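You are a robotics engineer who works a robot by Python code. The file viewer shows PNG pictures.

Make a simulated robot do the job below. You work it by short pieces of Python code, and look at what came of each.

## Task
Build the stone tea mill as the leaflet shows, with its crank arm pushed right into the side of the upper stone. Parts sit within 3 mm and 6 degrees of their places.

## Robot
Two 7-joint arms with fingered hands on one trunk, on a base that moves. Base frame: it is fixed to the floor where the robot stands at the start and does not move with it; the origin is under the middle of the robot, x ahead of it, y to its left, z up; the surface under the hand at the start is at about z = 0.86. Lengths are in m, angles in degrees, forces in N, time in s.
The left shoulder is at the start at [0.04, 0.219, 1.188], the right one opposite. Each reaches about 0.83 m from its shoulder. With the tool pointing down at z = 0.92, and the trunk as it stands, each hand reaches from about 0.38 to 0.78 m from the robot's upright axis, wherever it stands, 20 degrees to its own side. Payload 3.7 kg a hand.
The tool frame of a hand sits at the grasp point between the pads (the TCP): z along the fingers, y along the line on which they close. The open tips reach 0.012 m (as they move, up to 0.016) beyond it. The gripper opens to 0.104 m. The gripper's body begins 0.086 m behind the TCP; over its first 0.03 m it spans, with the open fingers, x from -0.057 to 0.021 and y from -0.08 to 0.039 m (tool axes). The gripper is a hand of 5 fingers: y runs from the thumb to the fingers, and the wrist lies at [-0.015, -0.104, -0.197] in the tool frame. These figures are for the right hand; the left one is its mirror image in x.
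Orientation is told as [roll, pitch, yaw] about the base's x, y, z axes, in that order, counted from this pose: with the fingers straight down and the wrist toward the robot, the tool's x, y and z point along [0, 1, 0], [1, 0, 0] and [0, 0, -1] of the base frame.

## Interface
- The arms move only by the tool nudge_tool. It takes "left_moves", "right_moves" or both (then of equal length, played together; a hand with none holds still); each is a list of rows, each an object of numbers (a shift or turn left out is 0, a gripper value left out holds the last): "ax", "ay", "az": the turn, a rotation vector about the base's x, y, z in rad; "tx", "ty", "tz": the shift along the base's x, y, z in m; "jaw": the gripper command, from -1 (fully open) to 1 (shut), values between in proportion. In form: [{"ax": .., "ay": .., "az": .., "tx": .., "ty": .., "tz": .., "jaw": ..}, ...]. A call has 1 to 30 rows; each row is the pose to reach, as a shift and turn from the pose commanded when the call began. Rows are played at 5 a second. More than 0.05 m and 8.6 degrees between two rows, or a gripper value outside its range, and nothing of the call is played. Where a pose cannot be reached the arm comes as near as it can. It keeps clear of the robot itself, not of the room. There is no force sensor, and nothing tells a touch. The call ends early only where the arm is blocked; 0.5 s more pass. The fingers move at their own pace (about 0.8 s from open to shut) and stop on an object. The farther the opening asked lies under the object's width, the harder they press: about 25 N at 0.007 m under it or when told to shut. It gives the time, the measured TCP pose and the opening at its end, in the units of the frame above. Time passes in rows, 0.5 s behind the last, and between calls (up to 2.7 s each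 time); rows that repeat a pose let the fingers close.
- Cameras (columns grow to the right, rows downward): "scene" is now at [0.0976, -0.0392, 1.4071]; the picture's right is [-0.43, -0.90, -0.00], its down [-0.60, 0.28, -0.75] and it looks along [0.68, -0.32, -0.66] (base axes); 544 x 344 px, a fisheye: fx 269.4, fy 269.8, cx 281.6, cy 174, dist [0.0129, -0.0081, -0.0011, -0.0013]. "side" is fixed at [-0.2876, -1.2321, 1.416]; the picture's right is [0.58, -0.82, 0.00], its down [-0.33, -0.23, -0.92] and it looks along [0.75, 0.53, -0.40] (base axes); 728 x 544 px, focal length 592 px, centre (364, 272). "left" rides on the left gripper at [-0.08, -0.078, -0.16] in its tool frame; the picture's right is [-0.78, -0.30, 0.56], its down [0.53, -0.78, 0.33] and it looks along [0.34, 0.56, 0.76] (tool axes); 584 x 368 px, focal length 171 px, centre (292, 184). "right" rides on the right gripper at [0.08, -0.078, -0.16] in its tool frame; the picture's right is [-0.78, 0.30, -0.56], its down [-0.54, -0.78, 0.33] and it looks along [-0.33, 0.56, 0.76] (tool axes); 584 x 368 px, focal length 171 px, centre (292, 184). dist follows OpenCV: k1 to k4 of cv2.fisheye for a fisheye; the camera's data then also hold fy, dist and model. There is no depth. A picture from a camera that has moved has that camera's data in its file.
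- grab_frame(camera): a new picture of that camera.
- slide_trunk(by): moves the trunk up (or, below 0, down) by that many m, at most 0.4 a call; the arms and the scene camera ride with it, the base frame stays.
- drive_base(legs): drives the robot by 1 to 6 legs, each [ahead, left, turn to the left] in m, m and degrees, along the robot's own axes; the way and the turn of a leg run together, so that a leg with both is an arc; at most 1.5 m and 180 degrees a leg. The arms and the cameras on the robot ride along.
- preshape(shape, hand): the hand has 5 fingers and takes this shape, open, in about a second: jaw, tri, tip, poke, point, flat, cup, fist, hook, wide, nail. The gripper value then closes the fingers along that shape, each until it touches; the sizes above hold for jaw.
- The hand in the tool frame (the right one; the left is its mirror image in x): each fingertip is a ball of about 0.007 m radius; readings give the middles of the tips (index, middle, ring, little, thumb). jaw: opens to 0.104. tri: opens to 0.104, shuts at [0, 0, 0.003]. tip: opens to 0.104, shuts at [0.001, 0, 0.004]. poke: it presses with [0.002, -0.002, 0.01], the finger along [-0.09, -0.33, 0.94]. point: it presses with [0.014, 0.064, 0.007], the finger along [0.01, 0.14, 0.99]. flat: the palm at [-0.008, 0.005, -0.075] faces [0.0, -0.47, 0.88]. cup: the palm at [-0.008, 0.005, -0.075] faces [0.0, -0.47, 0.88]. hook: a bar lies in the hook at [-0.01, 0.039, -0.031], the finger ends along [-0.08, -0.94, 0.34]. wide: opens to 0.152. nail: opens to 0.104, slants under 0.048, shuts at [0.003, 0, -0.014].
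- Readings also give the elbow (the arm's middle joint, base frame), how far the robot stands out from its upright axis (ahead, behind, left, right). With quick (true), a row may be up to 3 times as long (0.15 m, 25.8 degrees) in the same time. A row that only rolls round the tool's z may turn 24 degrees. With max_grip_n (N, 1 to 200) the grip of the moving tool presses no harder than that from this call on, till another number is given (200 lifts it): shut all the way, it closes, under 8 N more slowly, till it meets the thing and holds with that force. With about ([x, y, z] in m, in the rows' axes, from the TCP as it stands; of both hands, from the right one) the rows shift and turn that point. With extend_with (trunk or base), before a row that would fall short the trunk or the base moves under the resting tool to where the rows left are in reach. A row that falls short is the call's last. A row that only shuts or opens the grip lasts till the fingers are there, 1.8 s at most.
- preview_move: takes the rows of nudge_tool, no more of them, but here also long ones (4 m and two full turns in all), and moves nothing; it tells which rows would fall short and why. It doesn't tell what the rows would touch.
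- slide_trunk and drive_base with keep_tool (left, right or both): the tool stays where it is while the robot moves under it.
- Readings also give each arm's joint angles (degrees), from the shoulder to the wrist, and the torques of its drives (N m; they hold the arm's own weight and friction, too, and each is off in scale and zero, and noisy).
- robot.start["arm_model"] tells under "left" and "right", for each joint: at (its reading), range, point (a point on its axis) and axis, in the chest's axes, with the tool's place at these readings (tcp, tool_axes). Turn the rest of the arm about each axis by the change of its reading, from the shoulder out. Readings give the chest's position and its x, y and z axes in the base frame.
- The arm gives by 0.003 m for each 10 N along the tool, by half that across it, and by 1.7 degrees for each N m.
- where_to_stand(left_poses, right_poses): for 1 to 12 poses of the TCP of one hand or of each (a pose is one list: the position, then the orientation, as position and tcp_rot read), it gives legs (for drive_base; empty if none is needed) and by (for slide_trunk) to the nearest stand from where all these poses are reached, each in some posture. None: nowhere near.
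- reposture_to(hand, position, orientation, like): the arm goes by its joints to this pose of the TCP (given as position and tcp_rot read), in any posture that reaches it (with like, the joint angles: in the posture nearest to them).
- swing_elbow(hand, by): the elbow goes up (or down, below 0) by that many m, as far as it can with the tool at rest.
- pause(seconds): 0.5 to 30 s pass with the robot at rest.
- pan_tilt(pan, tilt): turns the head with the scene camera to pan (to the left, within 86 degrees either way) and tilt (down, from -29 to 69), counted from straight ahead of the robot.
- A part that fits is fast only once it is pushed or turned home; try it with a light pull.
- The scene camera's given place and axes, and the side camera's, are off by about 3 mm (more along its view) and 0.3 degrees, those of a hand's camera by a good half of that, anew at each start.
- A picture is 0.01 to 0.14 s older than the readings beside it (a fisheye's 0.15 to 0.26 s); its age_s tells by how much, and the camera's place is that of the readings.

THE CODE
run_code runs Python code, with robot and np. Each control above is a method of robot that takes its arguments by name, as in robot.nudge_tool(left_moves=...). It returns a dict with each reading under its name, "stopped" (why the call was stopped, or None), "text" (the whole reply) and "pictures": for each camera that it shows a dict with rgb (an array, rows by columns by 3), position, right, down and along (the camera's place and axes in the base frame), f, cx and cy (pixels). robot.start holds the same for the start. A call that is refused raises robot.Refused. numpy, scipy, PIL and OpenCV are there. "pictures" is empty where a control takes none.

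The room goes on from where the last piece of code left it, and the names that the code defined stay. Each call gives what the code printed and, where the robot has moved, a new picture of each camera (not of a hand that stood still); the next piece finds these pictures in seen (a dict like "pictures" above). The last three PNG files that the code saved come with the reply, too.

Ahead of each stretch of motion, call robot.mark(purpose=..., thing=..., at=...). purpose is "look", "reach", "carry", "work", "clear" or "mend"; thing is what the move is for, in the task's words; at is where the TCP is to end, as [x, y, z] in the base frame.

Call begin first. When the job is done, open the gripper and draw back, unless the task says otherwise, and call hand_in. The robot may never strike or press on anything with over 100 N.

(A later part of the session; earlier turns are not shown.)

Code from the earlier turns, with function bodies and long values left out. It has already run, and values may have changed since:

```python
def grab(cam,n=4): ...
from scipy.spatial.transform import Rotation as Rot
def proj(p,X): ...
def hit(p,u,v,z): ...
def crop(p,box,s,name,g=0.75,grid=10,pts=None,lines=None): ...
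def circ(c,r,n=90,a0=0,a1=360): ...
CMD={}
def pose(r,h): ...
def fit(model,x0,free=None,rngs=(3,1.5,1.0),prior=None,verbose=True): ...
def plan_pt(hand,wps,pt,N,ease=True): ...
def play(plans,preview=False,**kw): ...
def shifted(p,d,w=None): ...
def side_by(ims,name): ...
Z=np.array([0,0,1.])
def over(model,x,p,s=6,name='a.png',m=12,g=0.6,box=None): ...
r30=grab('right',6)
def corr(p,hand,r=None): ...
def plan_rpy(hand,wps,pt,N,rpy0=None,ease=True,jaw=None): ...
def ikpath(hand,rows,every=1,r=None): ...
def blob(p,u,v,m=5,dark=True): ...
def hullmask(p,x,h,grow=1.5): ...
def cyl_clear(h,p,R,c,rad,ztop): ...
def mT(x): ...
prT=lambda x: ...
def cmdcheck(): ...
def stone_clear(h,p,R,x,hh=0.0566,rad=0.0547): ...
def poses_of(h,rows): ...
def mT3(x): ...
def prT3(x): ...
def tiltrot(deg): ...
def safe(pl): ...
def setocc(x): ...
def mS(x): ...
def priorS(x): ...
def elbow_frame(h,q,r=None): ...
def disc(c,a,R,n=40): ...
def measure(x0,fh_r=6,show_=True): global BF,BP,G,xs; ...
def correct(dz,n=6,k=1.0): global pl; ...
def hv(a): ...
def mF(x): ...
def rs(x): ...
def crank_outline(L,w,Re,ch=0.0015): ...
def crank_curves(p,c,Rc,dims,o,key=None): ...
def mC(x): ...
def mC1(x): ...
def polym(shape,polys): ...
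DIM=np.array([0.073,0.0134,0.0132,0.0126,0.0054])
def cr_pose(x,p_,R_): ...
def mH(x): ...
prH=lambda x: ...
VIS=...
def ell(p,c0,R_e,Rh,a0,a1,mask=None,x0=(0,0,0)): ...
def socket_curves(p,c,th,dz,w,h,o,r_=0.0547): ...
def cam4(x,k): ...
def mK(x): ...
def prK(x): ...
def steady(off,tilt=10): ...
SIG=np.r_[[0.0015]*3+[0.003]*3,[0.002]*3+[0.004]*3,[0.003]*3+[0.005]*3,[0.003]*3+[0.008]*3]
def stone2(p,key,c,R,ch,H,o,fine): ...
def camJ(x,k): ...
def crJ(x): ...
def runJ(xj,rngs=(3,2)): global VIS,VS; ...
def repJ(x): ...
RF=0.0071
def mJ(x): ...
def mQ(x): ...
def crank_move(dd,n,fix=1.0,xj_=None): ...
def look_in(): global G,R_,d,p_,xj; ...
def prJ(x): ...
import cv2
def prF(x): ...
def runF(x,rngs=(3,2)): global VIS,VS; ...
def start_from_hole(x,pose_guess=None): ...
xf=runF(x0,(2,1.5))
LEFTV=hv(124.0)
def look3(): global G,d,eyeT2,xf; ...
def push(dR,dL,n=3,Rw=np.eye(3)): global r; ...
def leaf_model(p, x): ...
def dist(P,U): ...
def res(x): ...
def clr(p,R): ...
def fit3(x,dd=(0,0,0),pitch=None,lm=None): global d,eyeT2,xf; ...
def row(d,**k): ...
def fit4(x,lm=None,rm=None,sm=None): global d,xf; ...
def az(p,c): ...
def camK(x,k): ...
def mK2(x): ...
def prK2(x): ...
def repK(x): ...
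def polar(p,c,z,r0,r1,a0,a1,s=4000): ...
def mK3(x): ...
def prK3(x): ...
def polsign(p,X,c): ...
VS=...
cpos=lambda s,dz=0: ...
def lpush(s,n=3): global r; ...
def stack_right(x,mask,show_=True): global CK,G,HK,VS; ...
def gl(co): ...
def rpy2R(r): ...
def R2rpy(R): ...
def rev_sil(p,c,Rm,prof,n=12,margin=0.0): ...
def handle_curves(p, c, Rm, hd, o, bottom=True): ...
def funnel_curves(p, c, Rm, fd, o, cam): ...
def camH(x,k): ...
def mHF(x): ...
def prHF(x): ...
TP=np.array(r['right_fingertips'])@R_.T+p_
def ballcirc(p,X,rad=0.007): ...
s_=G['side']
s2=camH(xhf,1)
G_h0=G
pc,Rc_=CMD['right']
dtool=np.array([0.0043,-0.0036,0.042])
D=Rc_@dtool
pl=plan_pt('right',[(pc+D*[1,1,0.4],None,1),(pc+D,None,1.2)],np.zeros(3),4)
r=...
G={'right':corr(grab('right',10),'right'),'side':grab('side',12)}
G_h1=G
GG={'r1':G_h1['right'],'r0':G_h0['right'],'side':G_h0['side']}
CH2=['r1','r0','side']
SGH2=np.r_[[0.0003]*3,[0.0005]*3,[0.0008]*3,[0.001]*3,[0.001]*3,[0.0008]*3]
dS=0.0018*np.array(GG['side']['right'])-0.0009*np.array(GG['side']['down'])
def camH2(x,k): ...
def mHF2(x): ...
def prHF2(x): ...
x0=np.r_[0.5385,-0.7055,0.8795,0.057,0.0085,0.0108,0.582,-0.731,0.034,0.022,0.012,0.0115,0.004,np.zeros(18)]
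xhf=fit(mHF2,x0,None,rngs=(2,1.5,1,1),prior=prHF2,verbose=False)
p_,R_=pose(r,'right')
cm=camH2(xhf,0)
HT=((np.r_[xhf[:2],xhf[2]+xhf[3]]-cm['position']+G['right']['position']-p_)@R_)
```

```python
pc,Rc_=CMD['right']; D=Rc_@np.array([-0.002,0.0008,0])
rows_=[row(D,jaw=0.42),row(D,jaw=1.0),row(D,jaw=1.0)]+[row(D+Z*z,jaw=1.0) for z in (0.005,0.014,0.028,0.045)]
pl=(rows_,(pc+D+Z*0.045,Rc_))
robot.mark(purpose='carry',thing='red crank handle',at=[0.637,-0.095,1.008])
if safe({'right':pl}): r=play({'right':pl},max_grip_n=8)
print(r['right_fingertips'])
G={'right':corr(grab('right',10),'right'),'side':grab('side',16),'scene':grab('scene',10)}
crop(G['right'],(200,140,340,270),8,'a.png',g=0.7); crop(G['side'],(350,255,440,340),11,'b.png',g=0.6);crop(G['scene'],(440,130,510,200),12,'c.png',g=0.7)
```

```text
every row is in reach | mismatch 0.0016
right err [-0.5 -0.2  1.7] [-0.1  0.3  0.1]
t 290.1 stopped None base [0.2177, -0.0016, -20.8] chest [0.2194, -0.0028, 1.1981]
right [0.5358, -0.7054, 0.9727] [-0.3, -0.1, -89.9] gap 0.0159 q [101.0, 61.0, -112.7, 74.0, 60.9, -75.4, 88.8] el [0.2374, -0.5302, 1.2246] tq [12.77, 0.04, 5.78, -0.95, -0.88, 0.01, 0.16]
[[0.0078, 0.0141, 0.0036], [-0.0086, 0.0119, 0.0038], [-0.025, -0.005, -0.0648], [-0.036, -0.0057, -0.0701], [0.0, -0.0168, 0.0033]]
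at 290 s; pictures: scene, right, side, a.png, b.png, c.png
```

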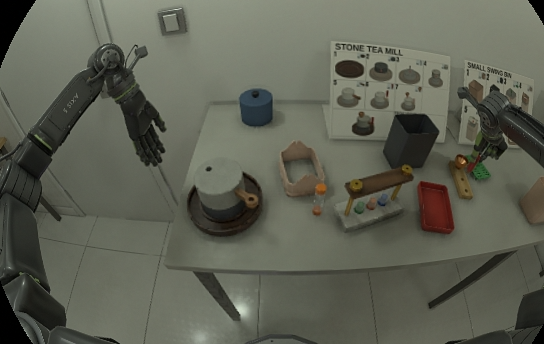

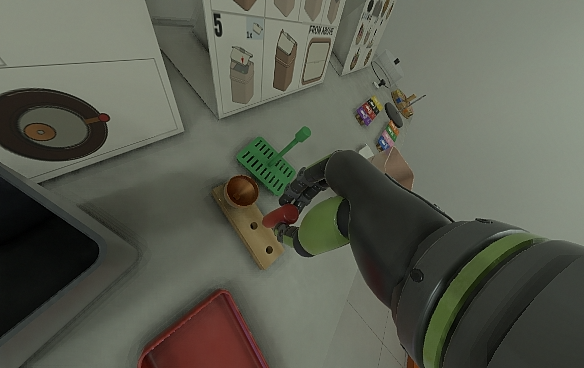

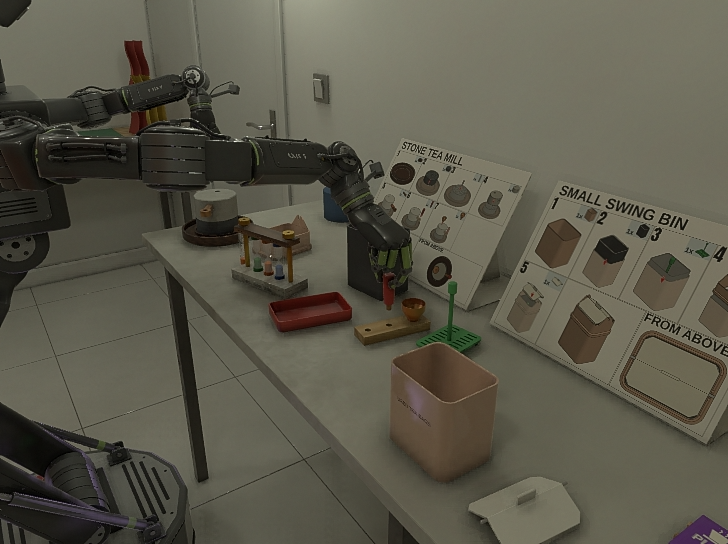

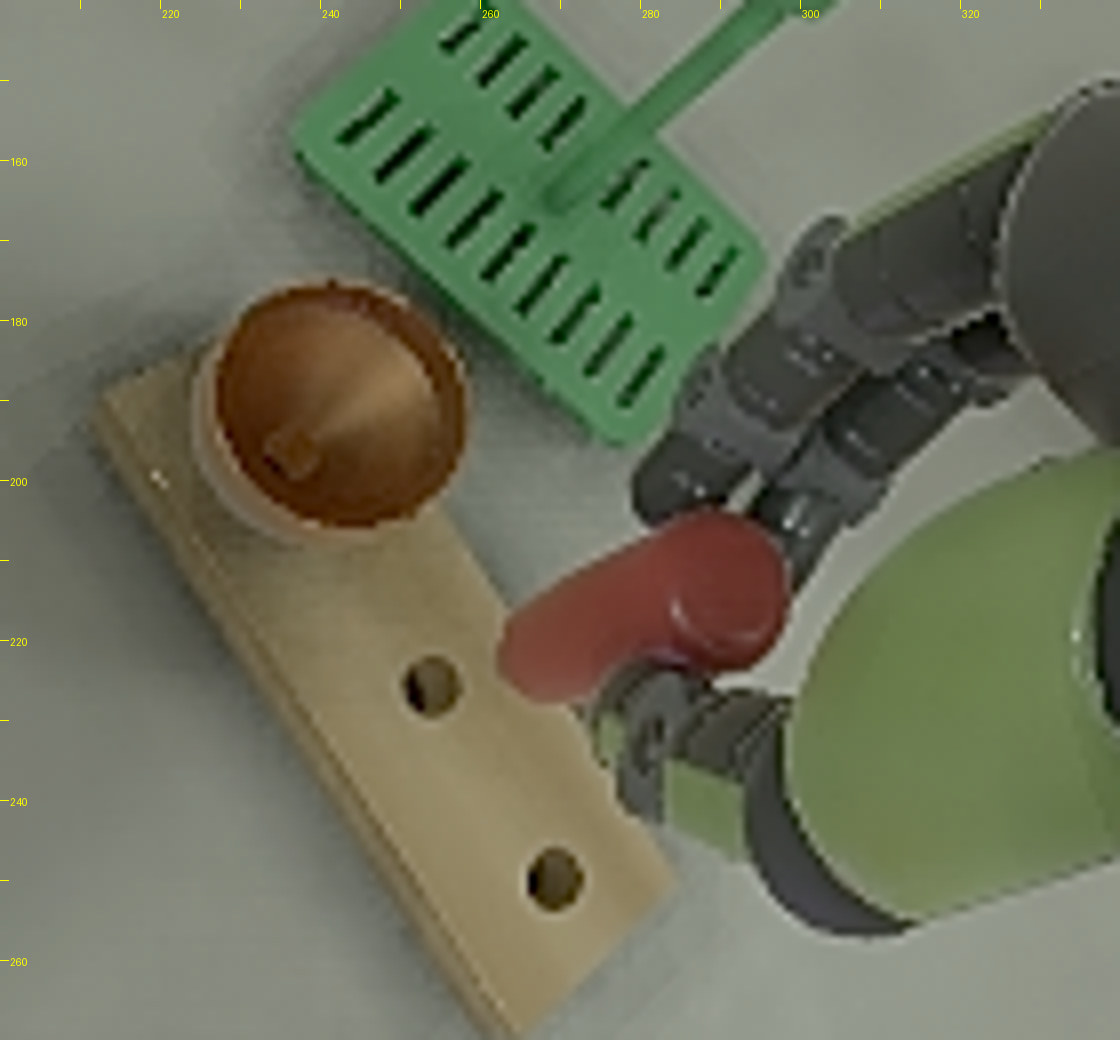

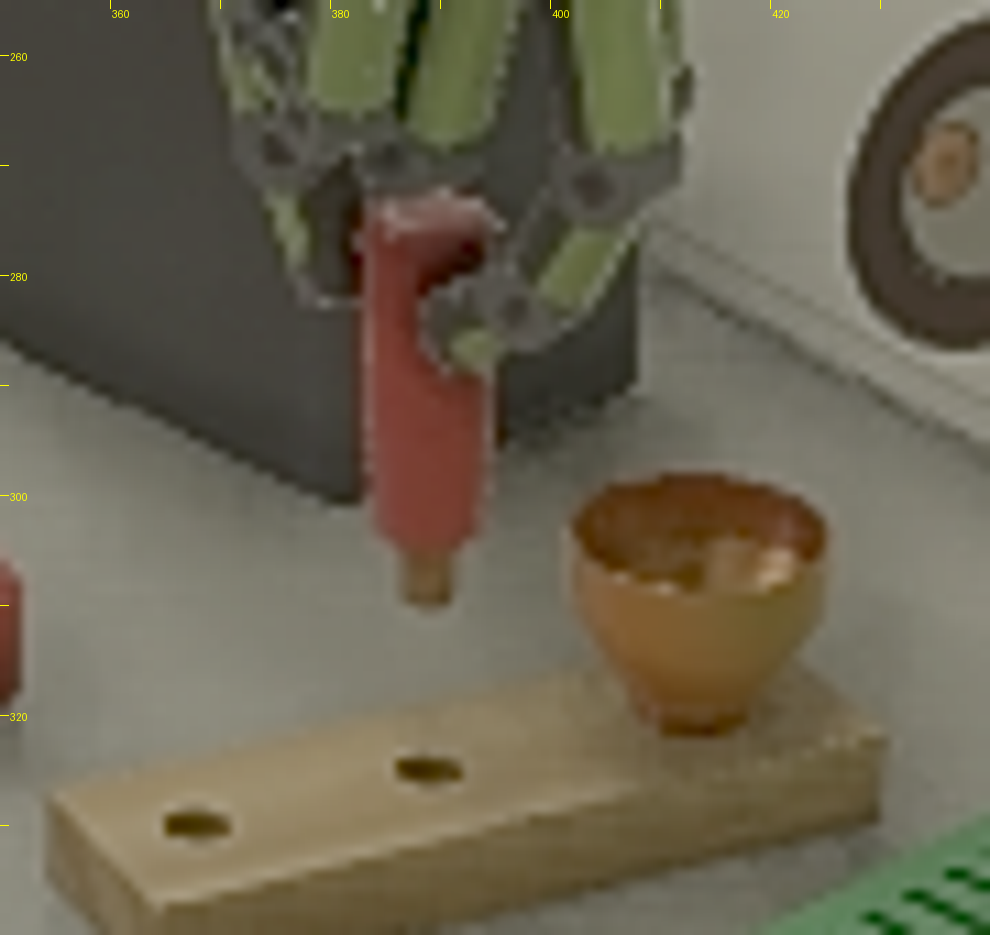

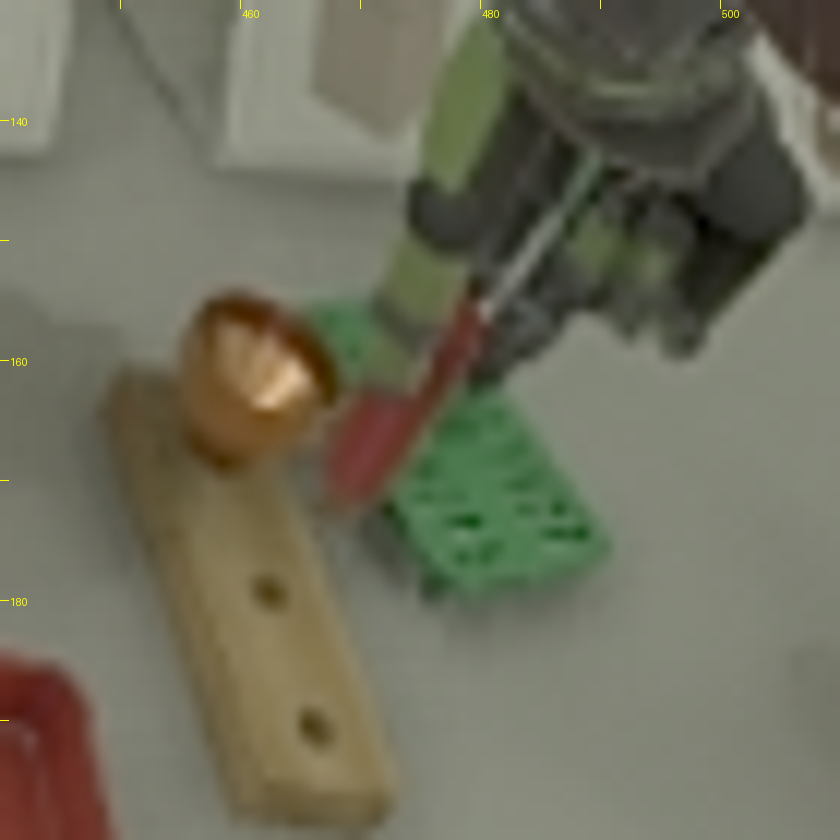

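```python
HD=xhf[3:6].copy(); G_h2=G
p_,R_=pose(r,'right')
MT=polym((368,584),[[(274,226),(279,221),(290,222),(292,228),(292,240),(274,240)]])
def peg_curves(p,c,Rm,rp,lp,o,top=0.003):
    gs,a,t=rev_sil(p,c,Rm,((rp,-lp+0.001),(rp,-top)),6); return [(p,g,o) for g in gs]+[(p,circ([0,0,-lp+0.0003],rp-0.0003,10,a-65,a+65)@Rm.T+c,o)]
def hframe(x): return np.array(x[:3]),Rot.from_rotvec([x[3],x[4],0]).as_matrix()
sideC=camH2(xhf,2); dS2=sideC['position']-GG['side']['position']; wS2=xhf[28:31]
def mHH(x):
    c,Rm=hframe(x); ps_=shifted(G['side'],dS2+x[7:10],wS2)
    return handle_curves(G['right'],c,Rm,HD,dict(thr=2,mask=MT))+handle_curves(ps_,c,Rm,HD,dict(thr=2,col=[1,-0.6,-0.4],mask=MSH))+peg_curves(ps_,c,Rm,x[5],x[6],dict(thr=2))
MSH=polym((544,728),[[(370,260),(410,260),(410,290),(386,290),(386,284),(370,284)]])
def prHH(x):
    c,Rm=hframe(x); g=(c+Rm[:,2]*(HD[0]-0.012)-p_)@R_
    return np.r_[x[7:10]/0.001,(g[2]-0.0035)/0.001*0.5,x[3:5]/0.05]
x0=np.r_[p_+R_@np.array([0,0,0.0476]),0,0,0.0047,0.012,0,0,0]
xhh=fit(mHH,x0,None,rngs=(2,1.5,1,1),prior=prHH,verbose=False); print(xhh.round(4),np.degrees(xhh[3:5]))
c,Rm=hframe(xhh); HSH=(c-p_)@R_; HAX=Rm[:,2]@R_; print('shoulder in tool',HSH.round(4),'axis',HAX.round(3),'grip',(HSH+HAX*(HD[0]-0.012)).round(4))
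side_by([over(mHH,xhh,G['right'],16,None,m=6),over(mHH,xhh,G['side'],16,None,m=6)],'a.png')
```

```text
[ 0.5358 -0.7063  0.9223 -0.002  -0.0011  0.0047  0.0126  0.0001  0.0001  0.0004] [-0.1134 -0.0605]
shoulder in tool [0.0003 0.0008 0.0504] axis [-0.006 -0.    -1.   ] grip [-0.      0.0008  0.0062]
at 290 s; pictures: a.png
```

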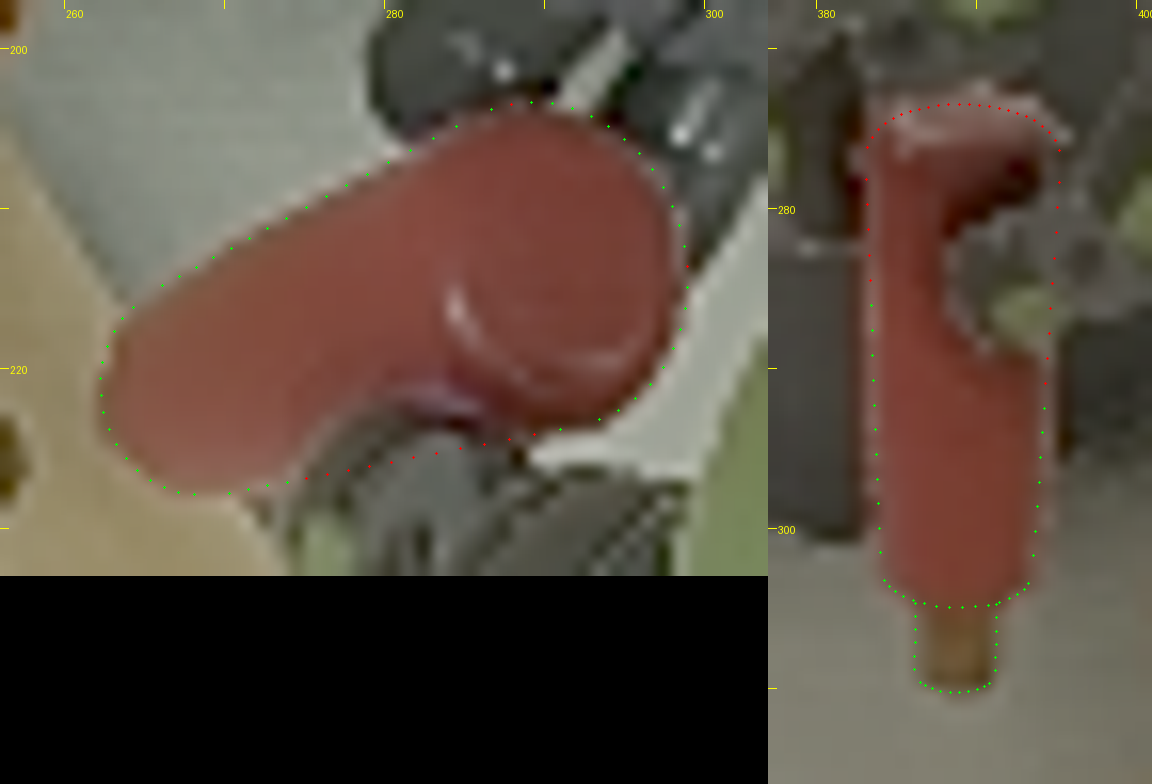

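```python
HSH=np.array([0.0008,0.0003,0.049]); PEG=HSH-HAX*0.0126
EYE=np.array([0.6372,-0.0955,0.9605])
Rt_=Rot.from_rotvec(np.radians(-1.8)*LEFTV).as_matrix()@rpy2R([0,0,-25]); print('axis',(Rt_@HAX).round(3), 'eye axis',crJ(xf)[1][:,2].round(3)); a_end=R2rpy(Rt_)
plR=plan_rpy('right',[([0.54,-0.685,0.975],[0,0,-88],0.07),([0.575,-0.53,1.035],[0,0,-70],0.17),([0.65,-0.30,1.035],[0,0,-45],0.24),([0.640,-0.125,1.003],a_end+[0,0,-2],0.18),(EYE+Z*0.012,a_end,0.06)],PEG,23,jaw=1.0)
ikpath('right',plR[0],2); print(safe({'right':plR}))
```

```text
axis [-0.029 -0.023  0.999] eye axis [-0.035 -0.017  0.999]
right N 23 max step 0.038 4.2
0 [ 0.536 -0.703  0.988] [  0.   0. -90.] [ 102.   61. -112.   73.   62.  -76.   87.] 0.0 el [ 0.24  -0.528  1.229] cam [ 0.616 -0.624  1.148]
2 [ 0.54  -0.681  1.041] [  0.   0. -88.] [ 108.   62. -111.   78.   63.  -83.   85.] 0.0 el [ 0.231 -0.527  1.246] cam [ 0.616 -0.6    1.201]
4 [ 0.55  -0.628  1.074] [  0.   0. -82.] [ 113.   62. -109.   88.   64.  -88.   85.] 0.0 el [ 0.227 -0.526  1.259] cam [ 0.618 -0.54   1.234]
6 [ 0.567 -0.557  1.094] [  0.   0. -73.] [ 115.   59. -107.   97.   66.  -92.   87.] 0.0 el [ 0.236 -0.522  1.271] cam [ 0.621 -0.46   1.254]
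8 [ 0.586 -0.493  1.097] [  0.   0. -66.] [ 115.   55. -105.  103.   68.  -93.   90.] 0.0 el [ 0.259 -0.514  1.279] cam [ 0.627 -0.389  1.257]
10 [ 0.614 -0.428  1.097] [  0.   0. -59.] [ 114.   48. -103.  105.   69.  -92.   93.] 0.0 el [ 0.296 -0.499  1.287] cam [ 0.642 -0.32   1.257]
12 [ 0.639 -0.363  1.097] [  0.   0. -52.] [ 112.   39. -101.  105.   71.  -92.   95.] 0.0 el [ 0.335 -0.476  1.295] cam [ 0.653 -0.253  1.257]
14 [ 0.649 -0.298  1.097] [  0.  -0. -45.] [112.  32. -99. 106.  72. -92.  96.] 0.0 el [ 0.367 -0.452  1.3  ] cam [ 0.65  -0.187  1.257]
16 [ 0.646 -0.227  1.091] [  1.  -0. -37.] [111.  25. -98. 109.  72. -91. 100.] 0.0 el [ 0.394 -0.424  1.305] cam [ 0.631 -0.117  1.251]
18 [ 0.641 -0.159  1.076] [  1.  -1. -30.] [110.  17. -97. 111.  70. -89. 104.] 0.0 el [ 0.423 -0.391  1.303] cam [ 0.609 -0.053  1.237]
20 [ 0.637 -0.113  1.054] [  2.  -1. -26.] [108.  11. -98. 110.  68. -88. 107.] 0.0 el [ 0.444 -0.361  1.295] cam [ 0.597 -0.009  1.215]
22 [ 0.635 -0.097  1.034] [  2.  -1. -25.] [106.   8. -99. 110.  66. -88. 109.] 0.0 el [ 0.454 -0.348  1.286] cam [0.594 0.005 1.195]
every row is in reach | mismatch 0.0018
True
at 290 s; pictures: scene, side
```

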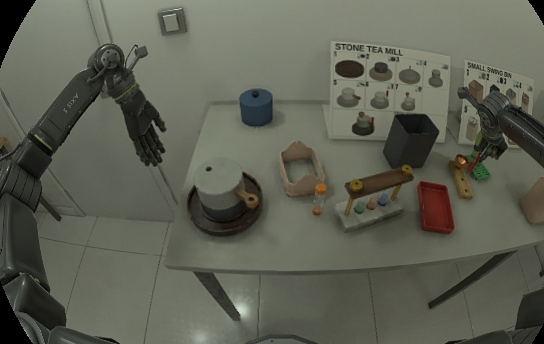

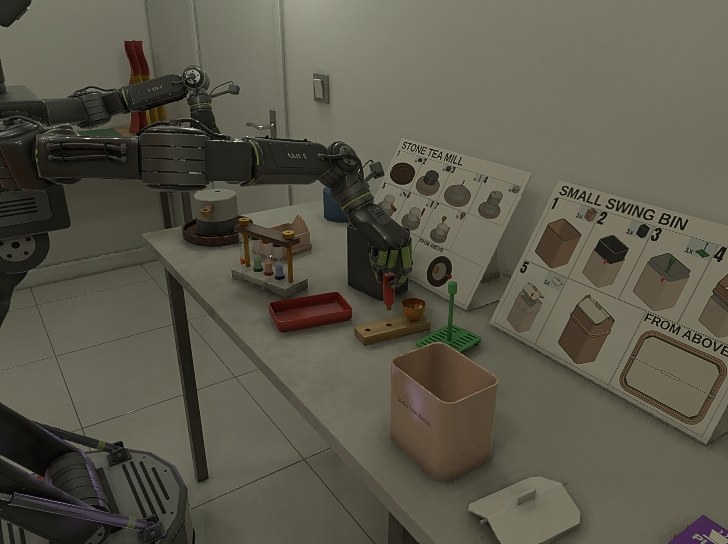

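```python
r=play({'right':plR}); print(r['right_fingertips'])
def look4():
    global G
    G={'right':corr(grab('right',10),'right'),'side':grab('side',12),'left':grab('left',12),'scene':grab('scene',10)}
    crop(G['right'],(150,90,330,270),6.5,'a.png',g=0.65)
    side_by([crop(G['side'],(180,165,245,235),11,None,g=0.6),crop(G['left'],(280,200,355,290),8.5,None,g=0.6)],'b.png'); crop(G['scene'],(190,130,290,230),8,'c.png',g=0.6)
look4()
```

```text
right err [0.9 0.1 1.9] [-0.25  0.04 -0.19]
t 295.7 stopped None base [0.2177, -0.0016, -20.8] chest [0.2219, 0.0002, 1.1972]
right [0.6359, -0.0972, 1.0359] [1.3, -1.0, -25.2] gap 0.0164 q [108.7, 7.3, -100.4, 110.5, 67.9, -86.8, 110.2] el [0.449, -0.3467, 1.2932] tq [12.84, 3.99, 5.75, -1.31, -0.84, -0.1, 0.09]
[[0.0097, 0.0138, 0.0025], [-0.0086, 0.0119, 0.0038], [-0.0255, -0.0035, -0.064], [-0.0373, -0.0052, -0.0714], [-0.0002, -0.0164, 0.0027]]
at 296 s; pictures: scene, right, side, a.png, b.png, c.png
```

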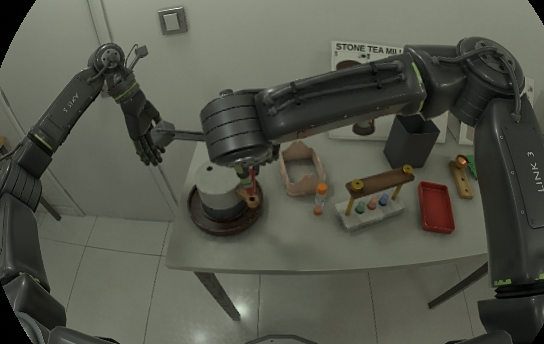

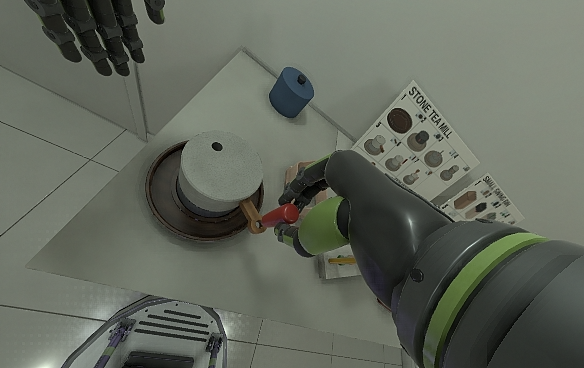

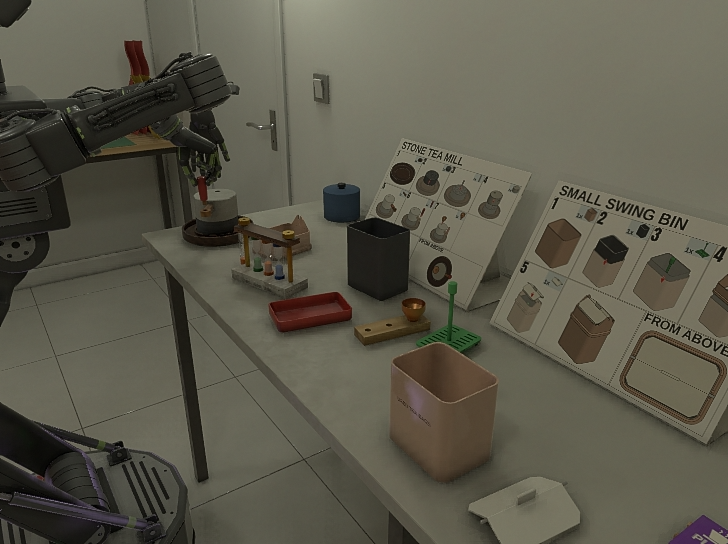

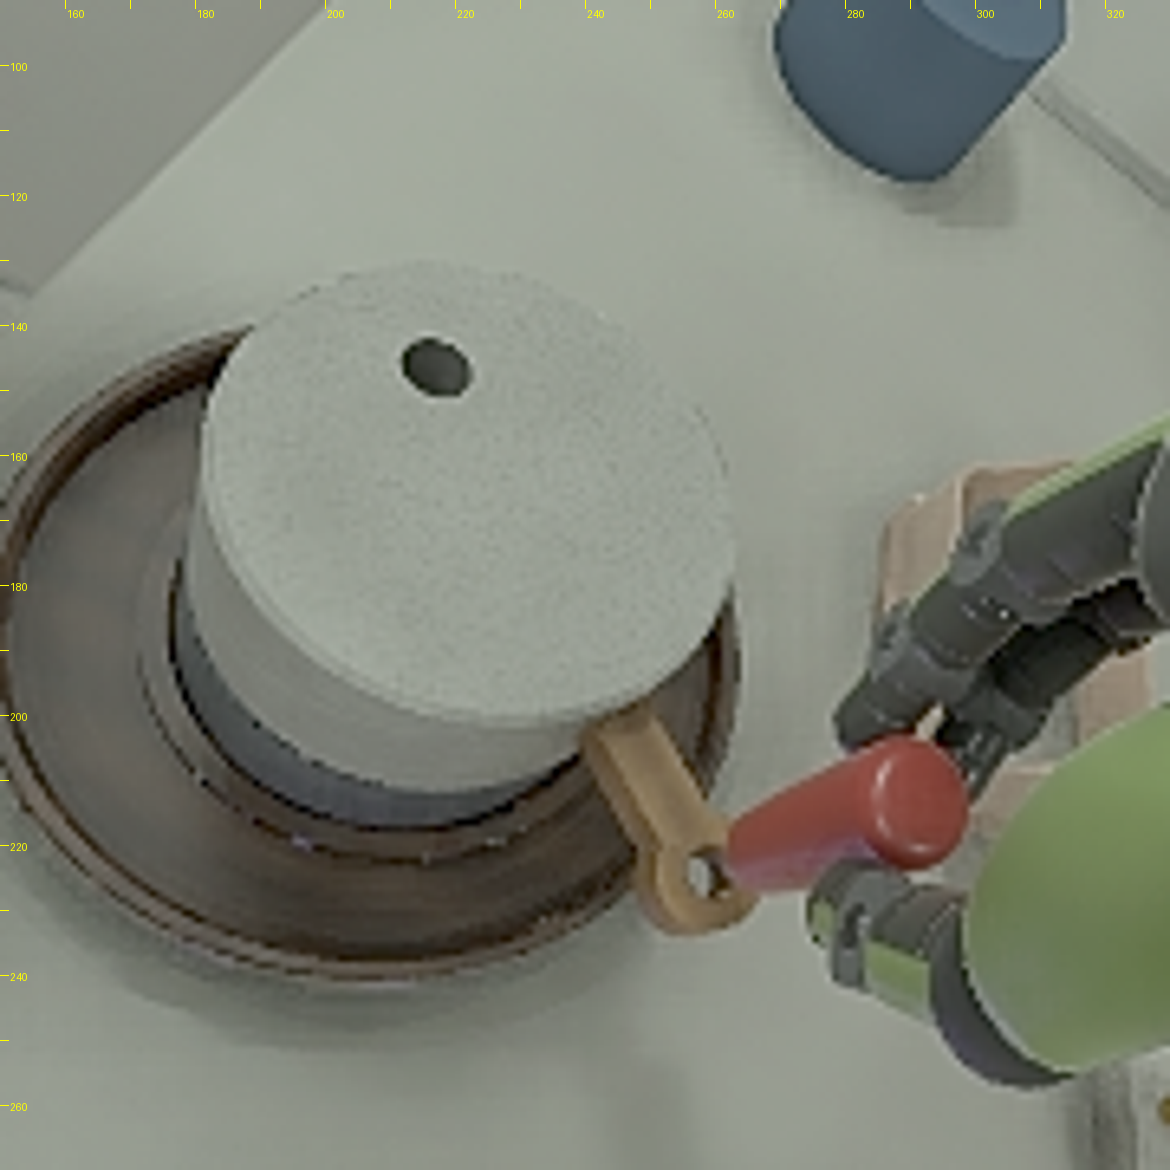

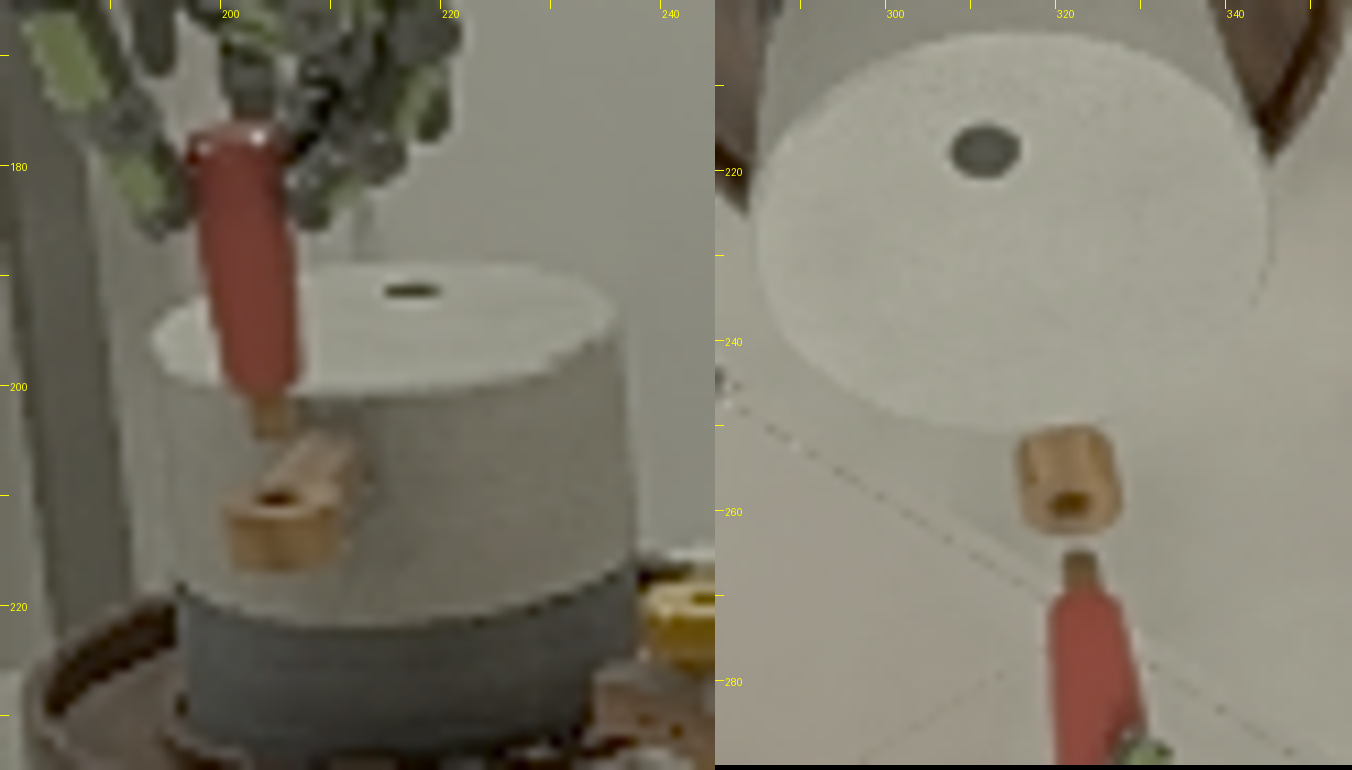

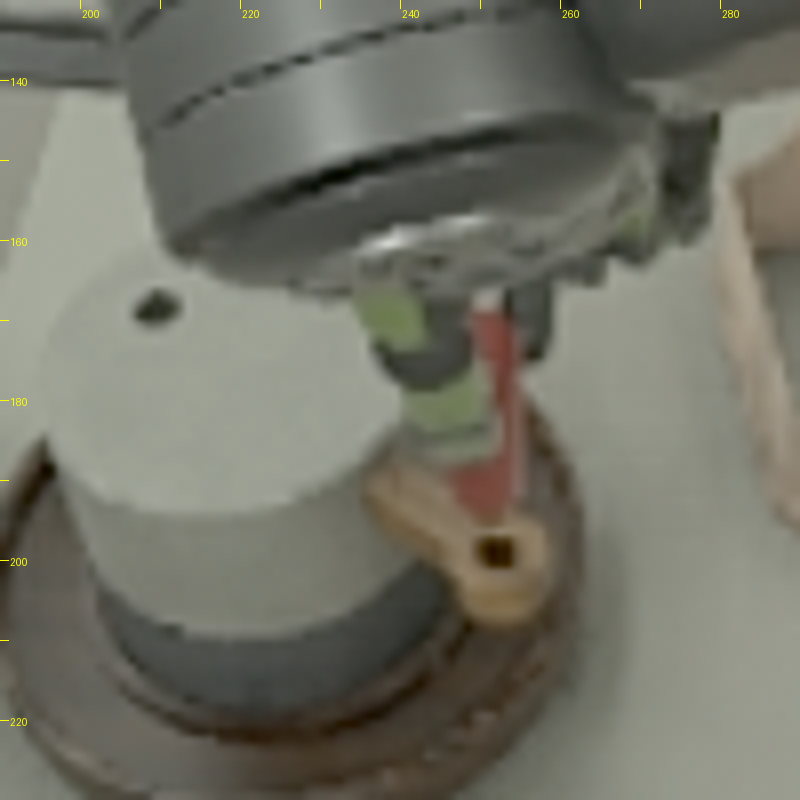

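```python
CE=['right','left','side','scene']
def camE(x,k): return shifted(G[CE[k]],x[15+6*k:18+6*k],x[18+6*k:21+6*k])
def crE(x): return x[4:7],Rot.from_euler('ZYX',x[7:10],degrees=True).as_matrix()
def hdE(x): return x[10:13],Rot.from_rotvec([x[13],x[14],0]).as_matrix()
ME={}
def cmask(p,pts,grow=1.5):
    m=np.zeros(p['rgb'].shape[:2],np.uint8); cv2.fillConvexPoly(m,cv2.convexHull(np.round(proj(p,pts)-0.5).astype(np.int32)),1); return cv2.dilate(m,np.ones((int(2*grow)+1,)*2,np.uint8))
def setME(x,extra,peg_in=False):
    for k,cam in enumerate(CE):
        p=camE(x,k); c,Rm=hdE(x); ce,Re=crE(x); ex=polym(p['rgb'].shape[:2],extra.get(cam,[]))
        hm=cmask(p,np.r_[circ([0,0,0],HD[1],20),circ([0,0,HD[0]],HD[2],20)]@Rm.T+c,1)
        pm=0*hm if peg_in else cmask(p,np.r_[circ([0,0,0],0.0047,20),circ([0,0,-0.0126],0.0047,20)]@Rm.T+c,1)
        st=hullmask(p,np.r_[x[:3],0,0],0.057,1.5); stt=hullmask(p,np.r_[x[:3],0,0],0.0,1.5)
        km=cmask(p,np.r_[circ([0,0,0.0066],0.0126,20),circ([0,0,-0.0066],0.0126,20),[[0.042,s1*0.0066,s2*0.0066] for s1 in(-1,1) for s2 in(-1,1)]]@Re.T+ce,1)
        ME[cam]=dict(stone=ex|hm|pm|km,crank=ex|hm|pm|(stt if cam in('right','left') else cmask(p,np.array([[xx,s1*0.008,s2*0.008] for xx in (0.038,0.08) for s1 in(-1,1) for s2 in(-1,1)])@Re.T+ce,1)),handle=ex,peg=ex|hm*(cam in('right','scene')))
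USEPEG=True
def mE(x):
    out=[]; ce,Re=crE(x); c,Rm=hdE(x)
    for k,cam in enumerate(CE):
        p=camE(x,k); M=ME[cam]
        out+=stone2(p,'e'+cam,x[:3],0.0546,0.002,0.0572,dict(thr=2,mask=M['stone']),False)
        if cam!='side': out.append((p,circ(x[:3]+0.0278*hv(x[3]),RF,24,0,345),dict(thr=5,mask=M['stone'])))
        out+=crank_curves(p,ce,Re,[DIM[0],0.0133,0.0133,DIM[3],DIM[4]],dict(thr=3,mask=M['crank']),'e'+cam)
        out+=handle_curves(p,c,Rm,HD,dict(thr=2,mask=M['handle']))
        if USEPEG and cam in('left','side'): out+=peg_curves(p,c,Rm,0.0047,0.0126,dict(thr=2,mask=M['peg']),0.004)
    return out
HELD=True
def prE(x):
    ce,Re=crE(x); c,Rm=hdE(x); cm=camE(x,0)
    s=(ce+Re[:,0]*(np.linalg.norm((ce-x[:3])[:2])-0.0493)-(x[:3]+0.0493*hv(x[3]+180)-Z*0.0182))@np.c_[hv(x[3]+90),Z]
    out=[x[15:39]/SIG*0.7,[(x[7]-x[3])/2,(x[8]+2)/1.5,x[9]/2],s/0.0005]
    if HELD:
        off=(c-cm['position'])-(p_+R_@HSH-G['right']['position']); out+=[off/0.001*0.7,(Rm[:,2]-R_@HAX)[:2]/0.015]
    return np.concatenate(out)
def runE(x,extra,rngs=(2.5,1.5),**kw):
    global VIS,VS
    for rg in (rngs,(1.2,1.0)):
        VIS={};VS={}; setME(x,extra,**kw); x=fit(mE,x,None,rngs=rg,prior=prE,verbose=False)
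    ce,Re=crE(x); c,Rm=hdE(x); tip=c-Rm[:,2]*0.0126; top=ce+Re[:,2]*0.00665
    dE=(tip-top)@Re
    print('stone',x[:4].round(4),'eye',ce.round(4),'r',np.linalg.norm((ce-x[:3])[:2]).round(4),'dz',(ce[2]-x[2]).round(4),'ypr',x[7:10].round(1))
    print('peg tip - hole top (crank axes in,left,up) mm',(dE*1000).round(1),'axis diff deg',np.degrees(Rm[:,2]@Re)[:2].round(1),'world tilt',np.degrees(x[13:15]).round(1),'\ncam',x[15:39].round(4))
    return x,dE
def showE(x):
    side_by([over(mE,x,G['right'],8,None,m=4),over(mE,x,G['left'],9,None,m=4)],'a.png'); side_by([over(mE,x,G['side'],16,None,m=4),over(mE,x,G['scene'],12,None,m=4)],'b.png')
p_,R_=pose(r,'right')
x0=np.r_[0.7168,-0.042,0.9735,34.3,EYE-Z*0.0066,33.5,-2.2,0,p_+R_@HSH,np.cross(Z,R_@HAX)[:2],np.zeros(24)]
for k,cam in enumerate(CE):
    if cam=='side': x0[15+6*k:21+6*k]=[0.002,0.0003,0,-0.002,0.003,0]; continue
    fh0=x0[:3]+0.0278*hv(x0[3]); uv=blob(G[cam],*proj(G[cam],fh0),9 if cam!='right' else 12); dl=hit(G[cam],*uv,x0[2])-fh0; x0[15+6*k:18+6*k]=-dl; print(cam,dl.round(4))
x0[10:13]+=x0[15:18]
EXT={'right':[[(274,226),(279,221),(290,222),(292,228),(292,240),(274,240)]],'left':[[(325,283),(335,283),(345,320),(310,320),(310,290),(325,290)]],'side':[[(185,160),(225,160),(225,187),(185,187)]],'scene':[[(200,130),(280,130),(280,170),(252.5,170),(252.5,189),(238,190),(234,170),(200,166)]]}
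xe,dE=runE(x0,EXT); showE(xe)
```

```text
right [ 0.0021 -0.0008  0.    ]
left [0.002  0.0019 0.    ]
scene [ 0.0119 -0.009   0.    ]
stone [ 0.7182 -0.0432  0.9744 34.2398] eye [ 0.6388 -0.0961  0.9553] r 0.0954 dz -0.0192 ypr [33.  -1.4 -0.1]
peg tip - hole top (crank axes in,left,up) mm [ 0.4  0.4 14.6] axis diff deg [-0.8  0.2] world tilt [ 0.9 -2. ] 
cam [-0.0003  0.     -0.0004 -0.0061  0.0003  0.007  -0.0004 -0.003   0.0009 -0.0017  0.0008 -0.0009  0.0028  0.0005  0.003   0.0006  0.0077 -0.0036
  0.0014  0.0225 -0.0107 -0.0002 -0.0039 -0.0522]
at 296 s; pictures: a.png, b.png
```

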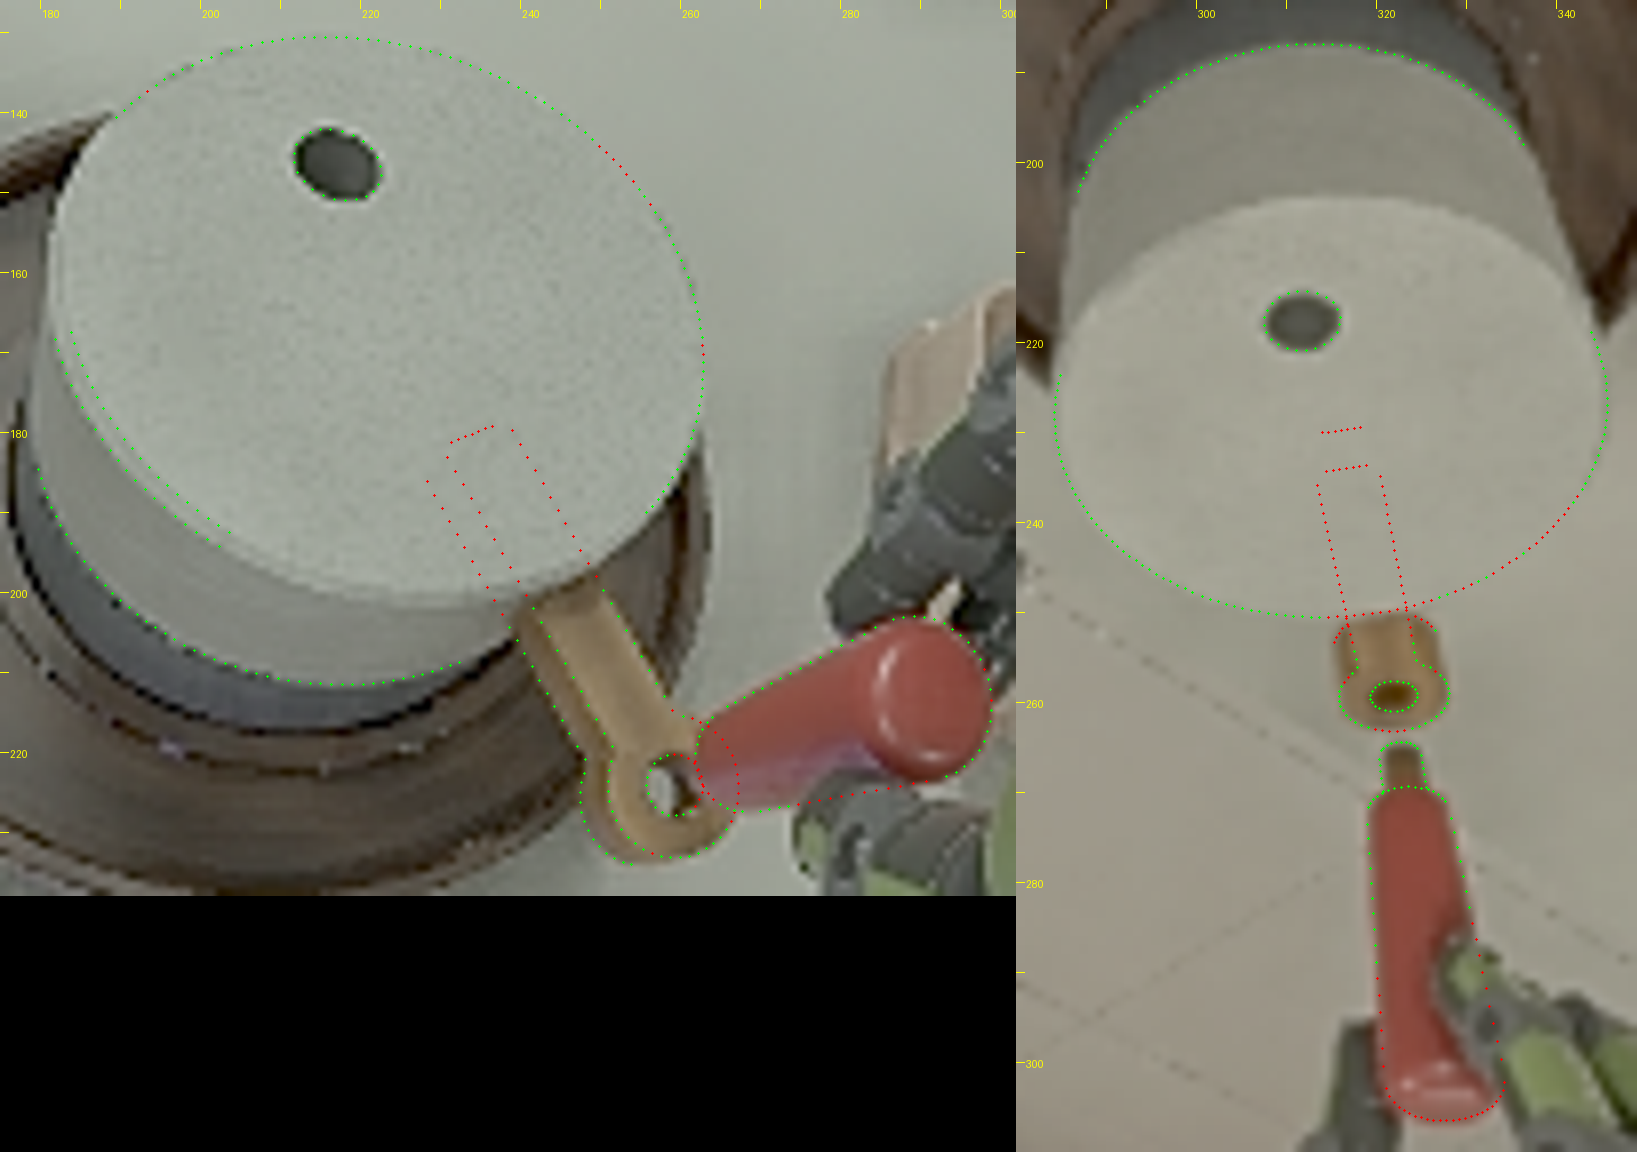

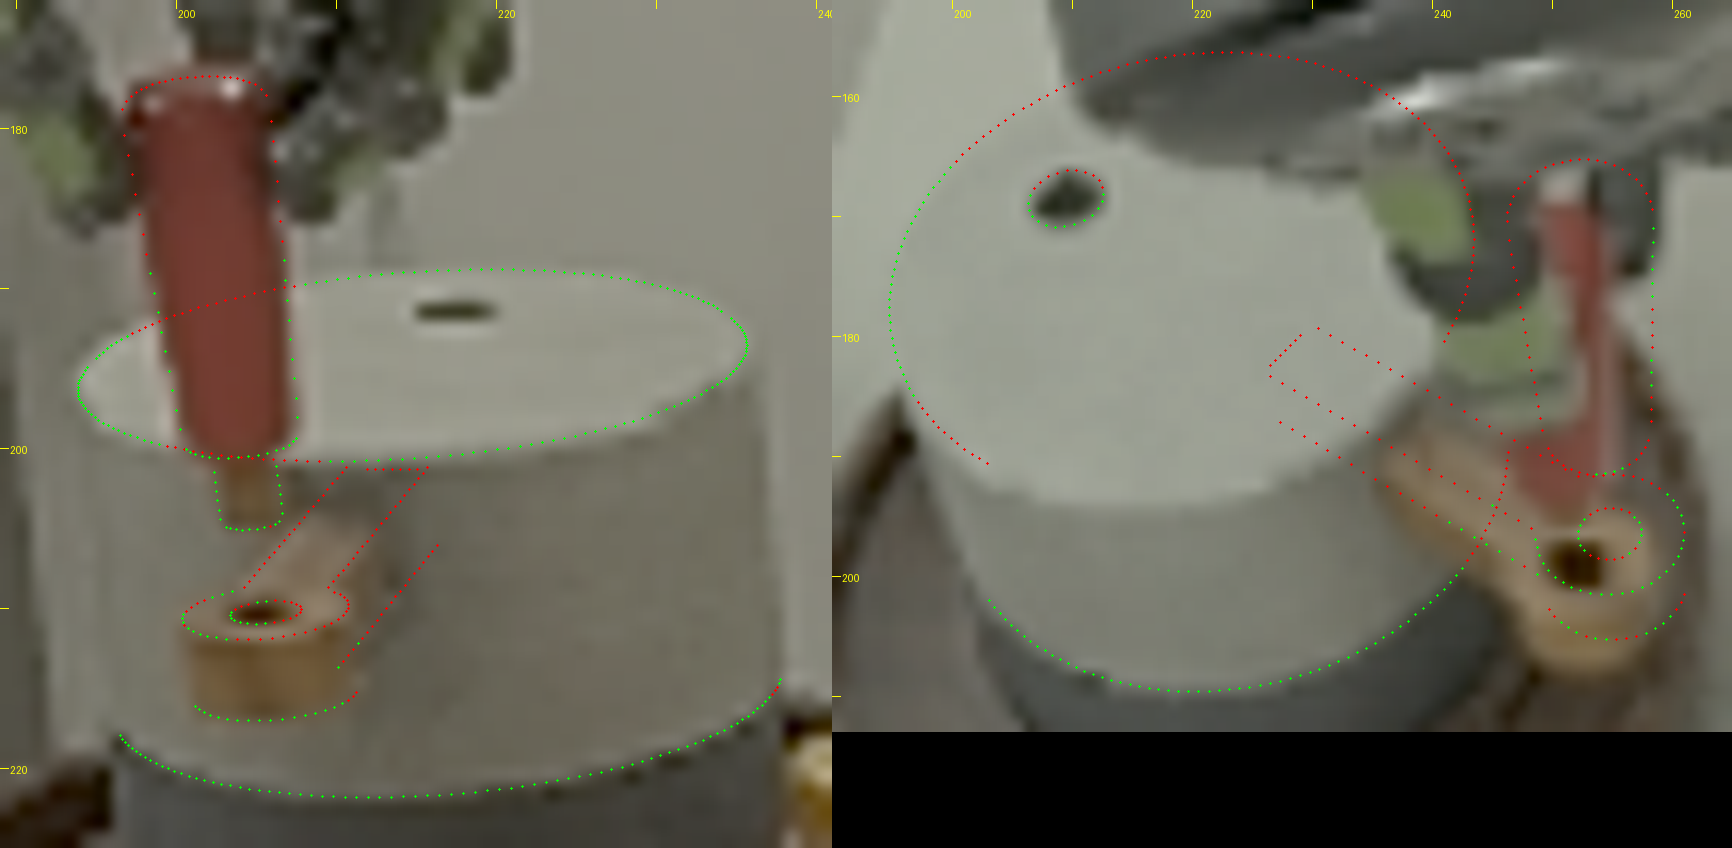

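```python
x0=xe.copy(); x0[33:39]=0; x0[33:36]=-(hit(G['scene'],251.8,198.8,xe[6]+0.0066)-(xe[4:7]+Z*0.0066)); print(x0[33:36])
xe,dE=runE(x0,EXT,(1.5,1.2)); showE(xe)
```

```text
[-0.0043 -0.0007  0.    ]
stone [ 0.718  -0.0429  0.9742 34.0007] eye [ 0.6384 -0.0953  0.955 ] r 0.0953 dz -0.0192 ypr [32.7 -1.3 -0.2]
peg tip - hole top (crank axes in,left,up) mm [ 0.3  0.1 14.6] axis diff deg [-0.9  0.2] world tilt [ 0.8 -2.1] 
cam [-0.0003  0.0006 -0.0008 -0.0047  0.0002  0.0027 -0.0003 -0.0035  0.0006 -0.0012  0.0006 -0.0047  0.0009  0.001   0.0026  0.0005  0.0071 -0.0043
  0.0017 -0.001  -0.0003  0.001   0.0086  0.0024]
at 296 s; pictures: a.png, b.png
```

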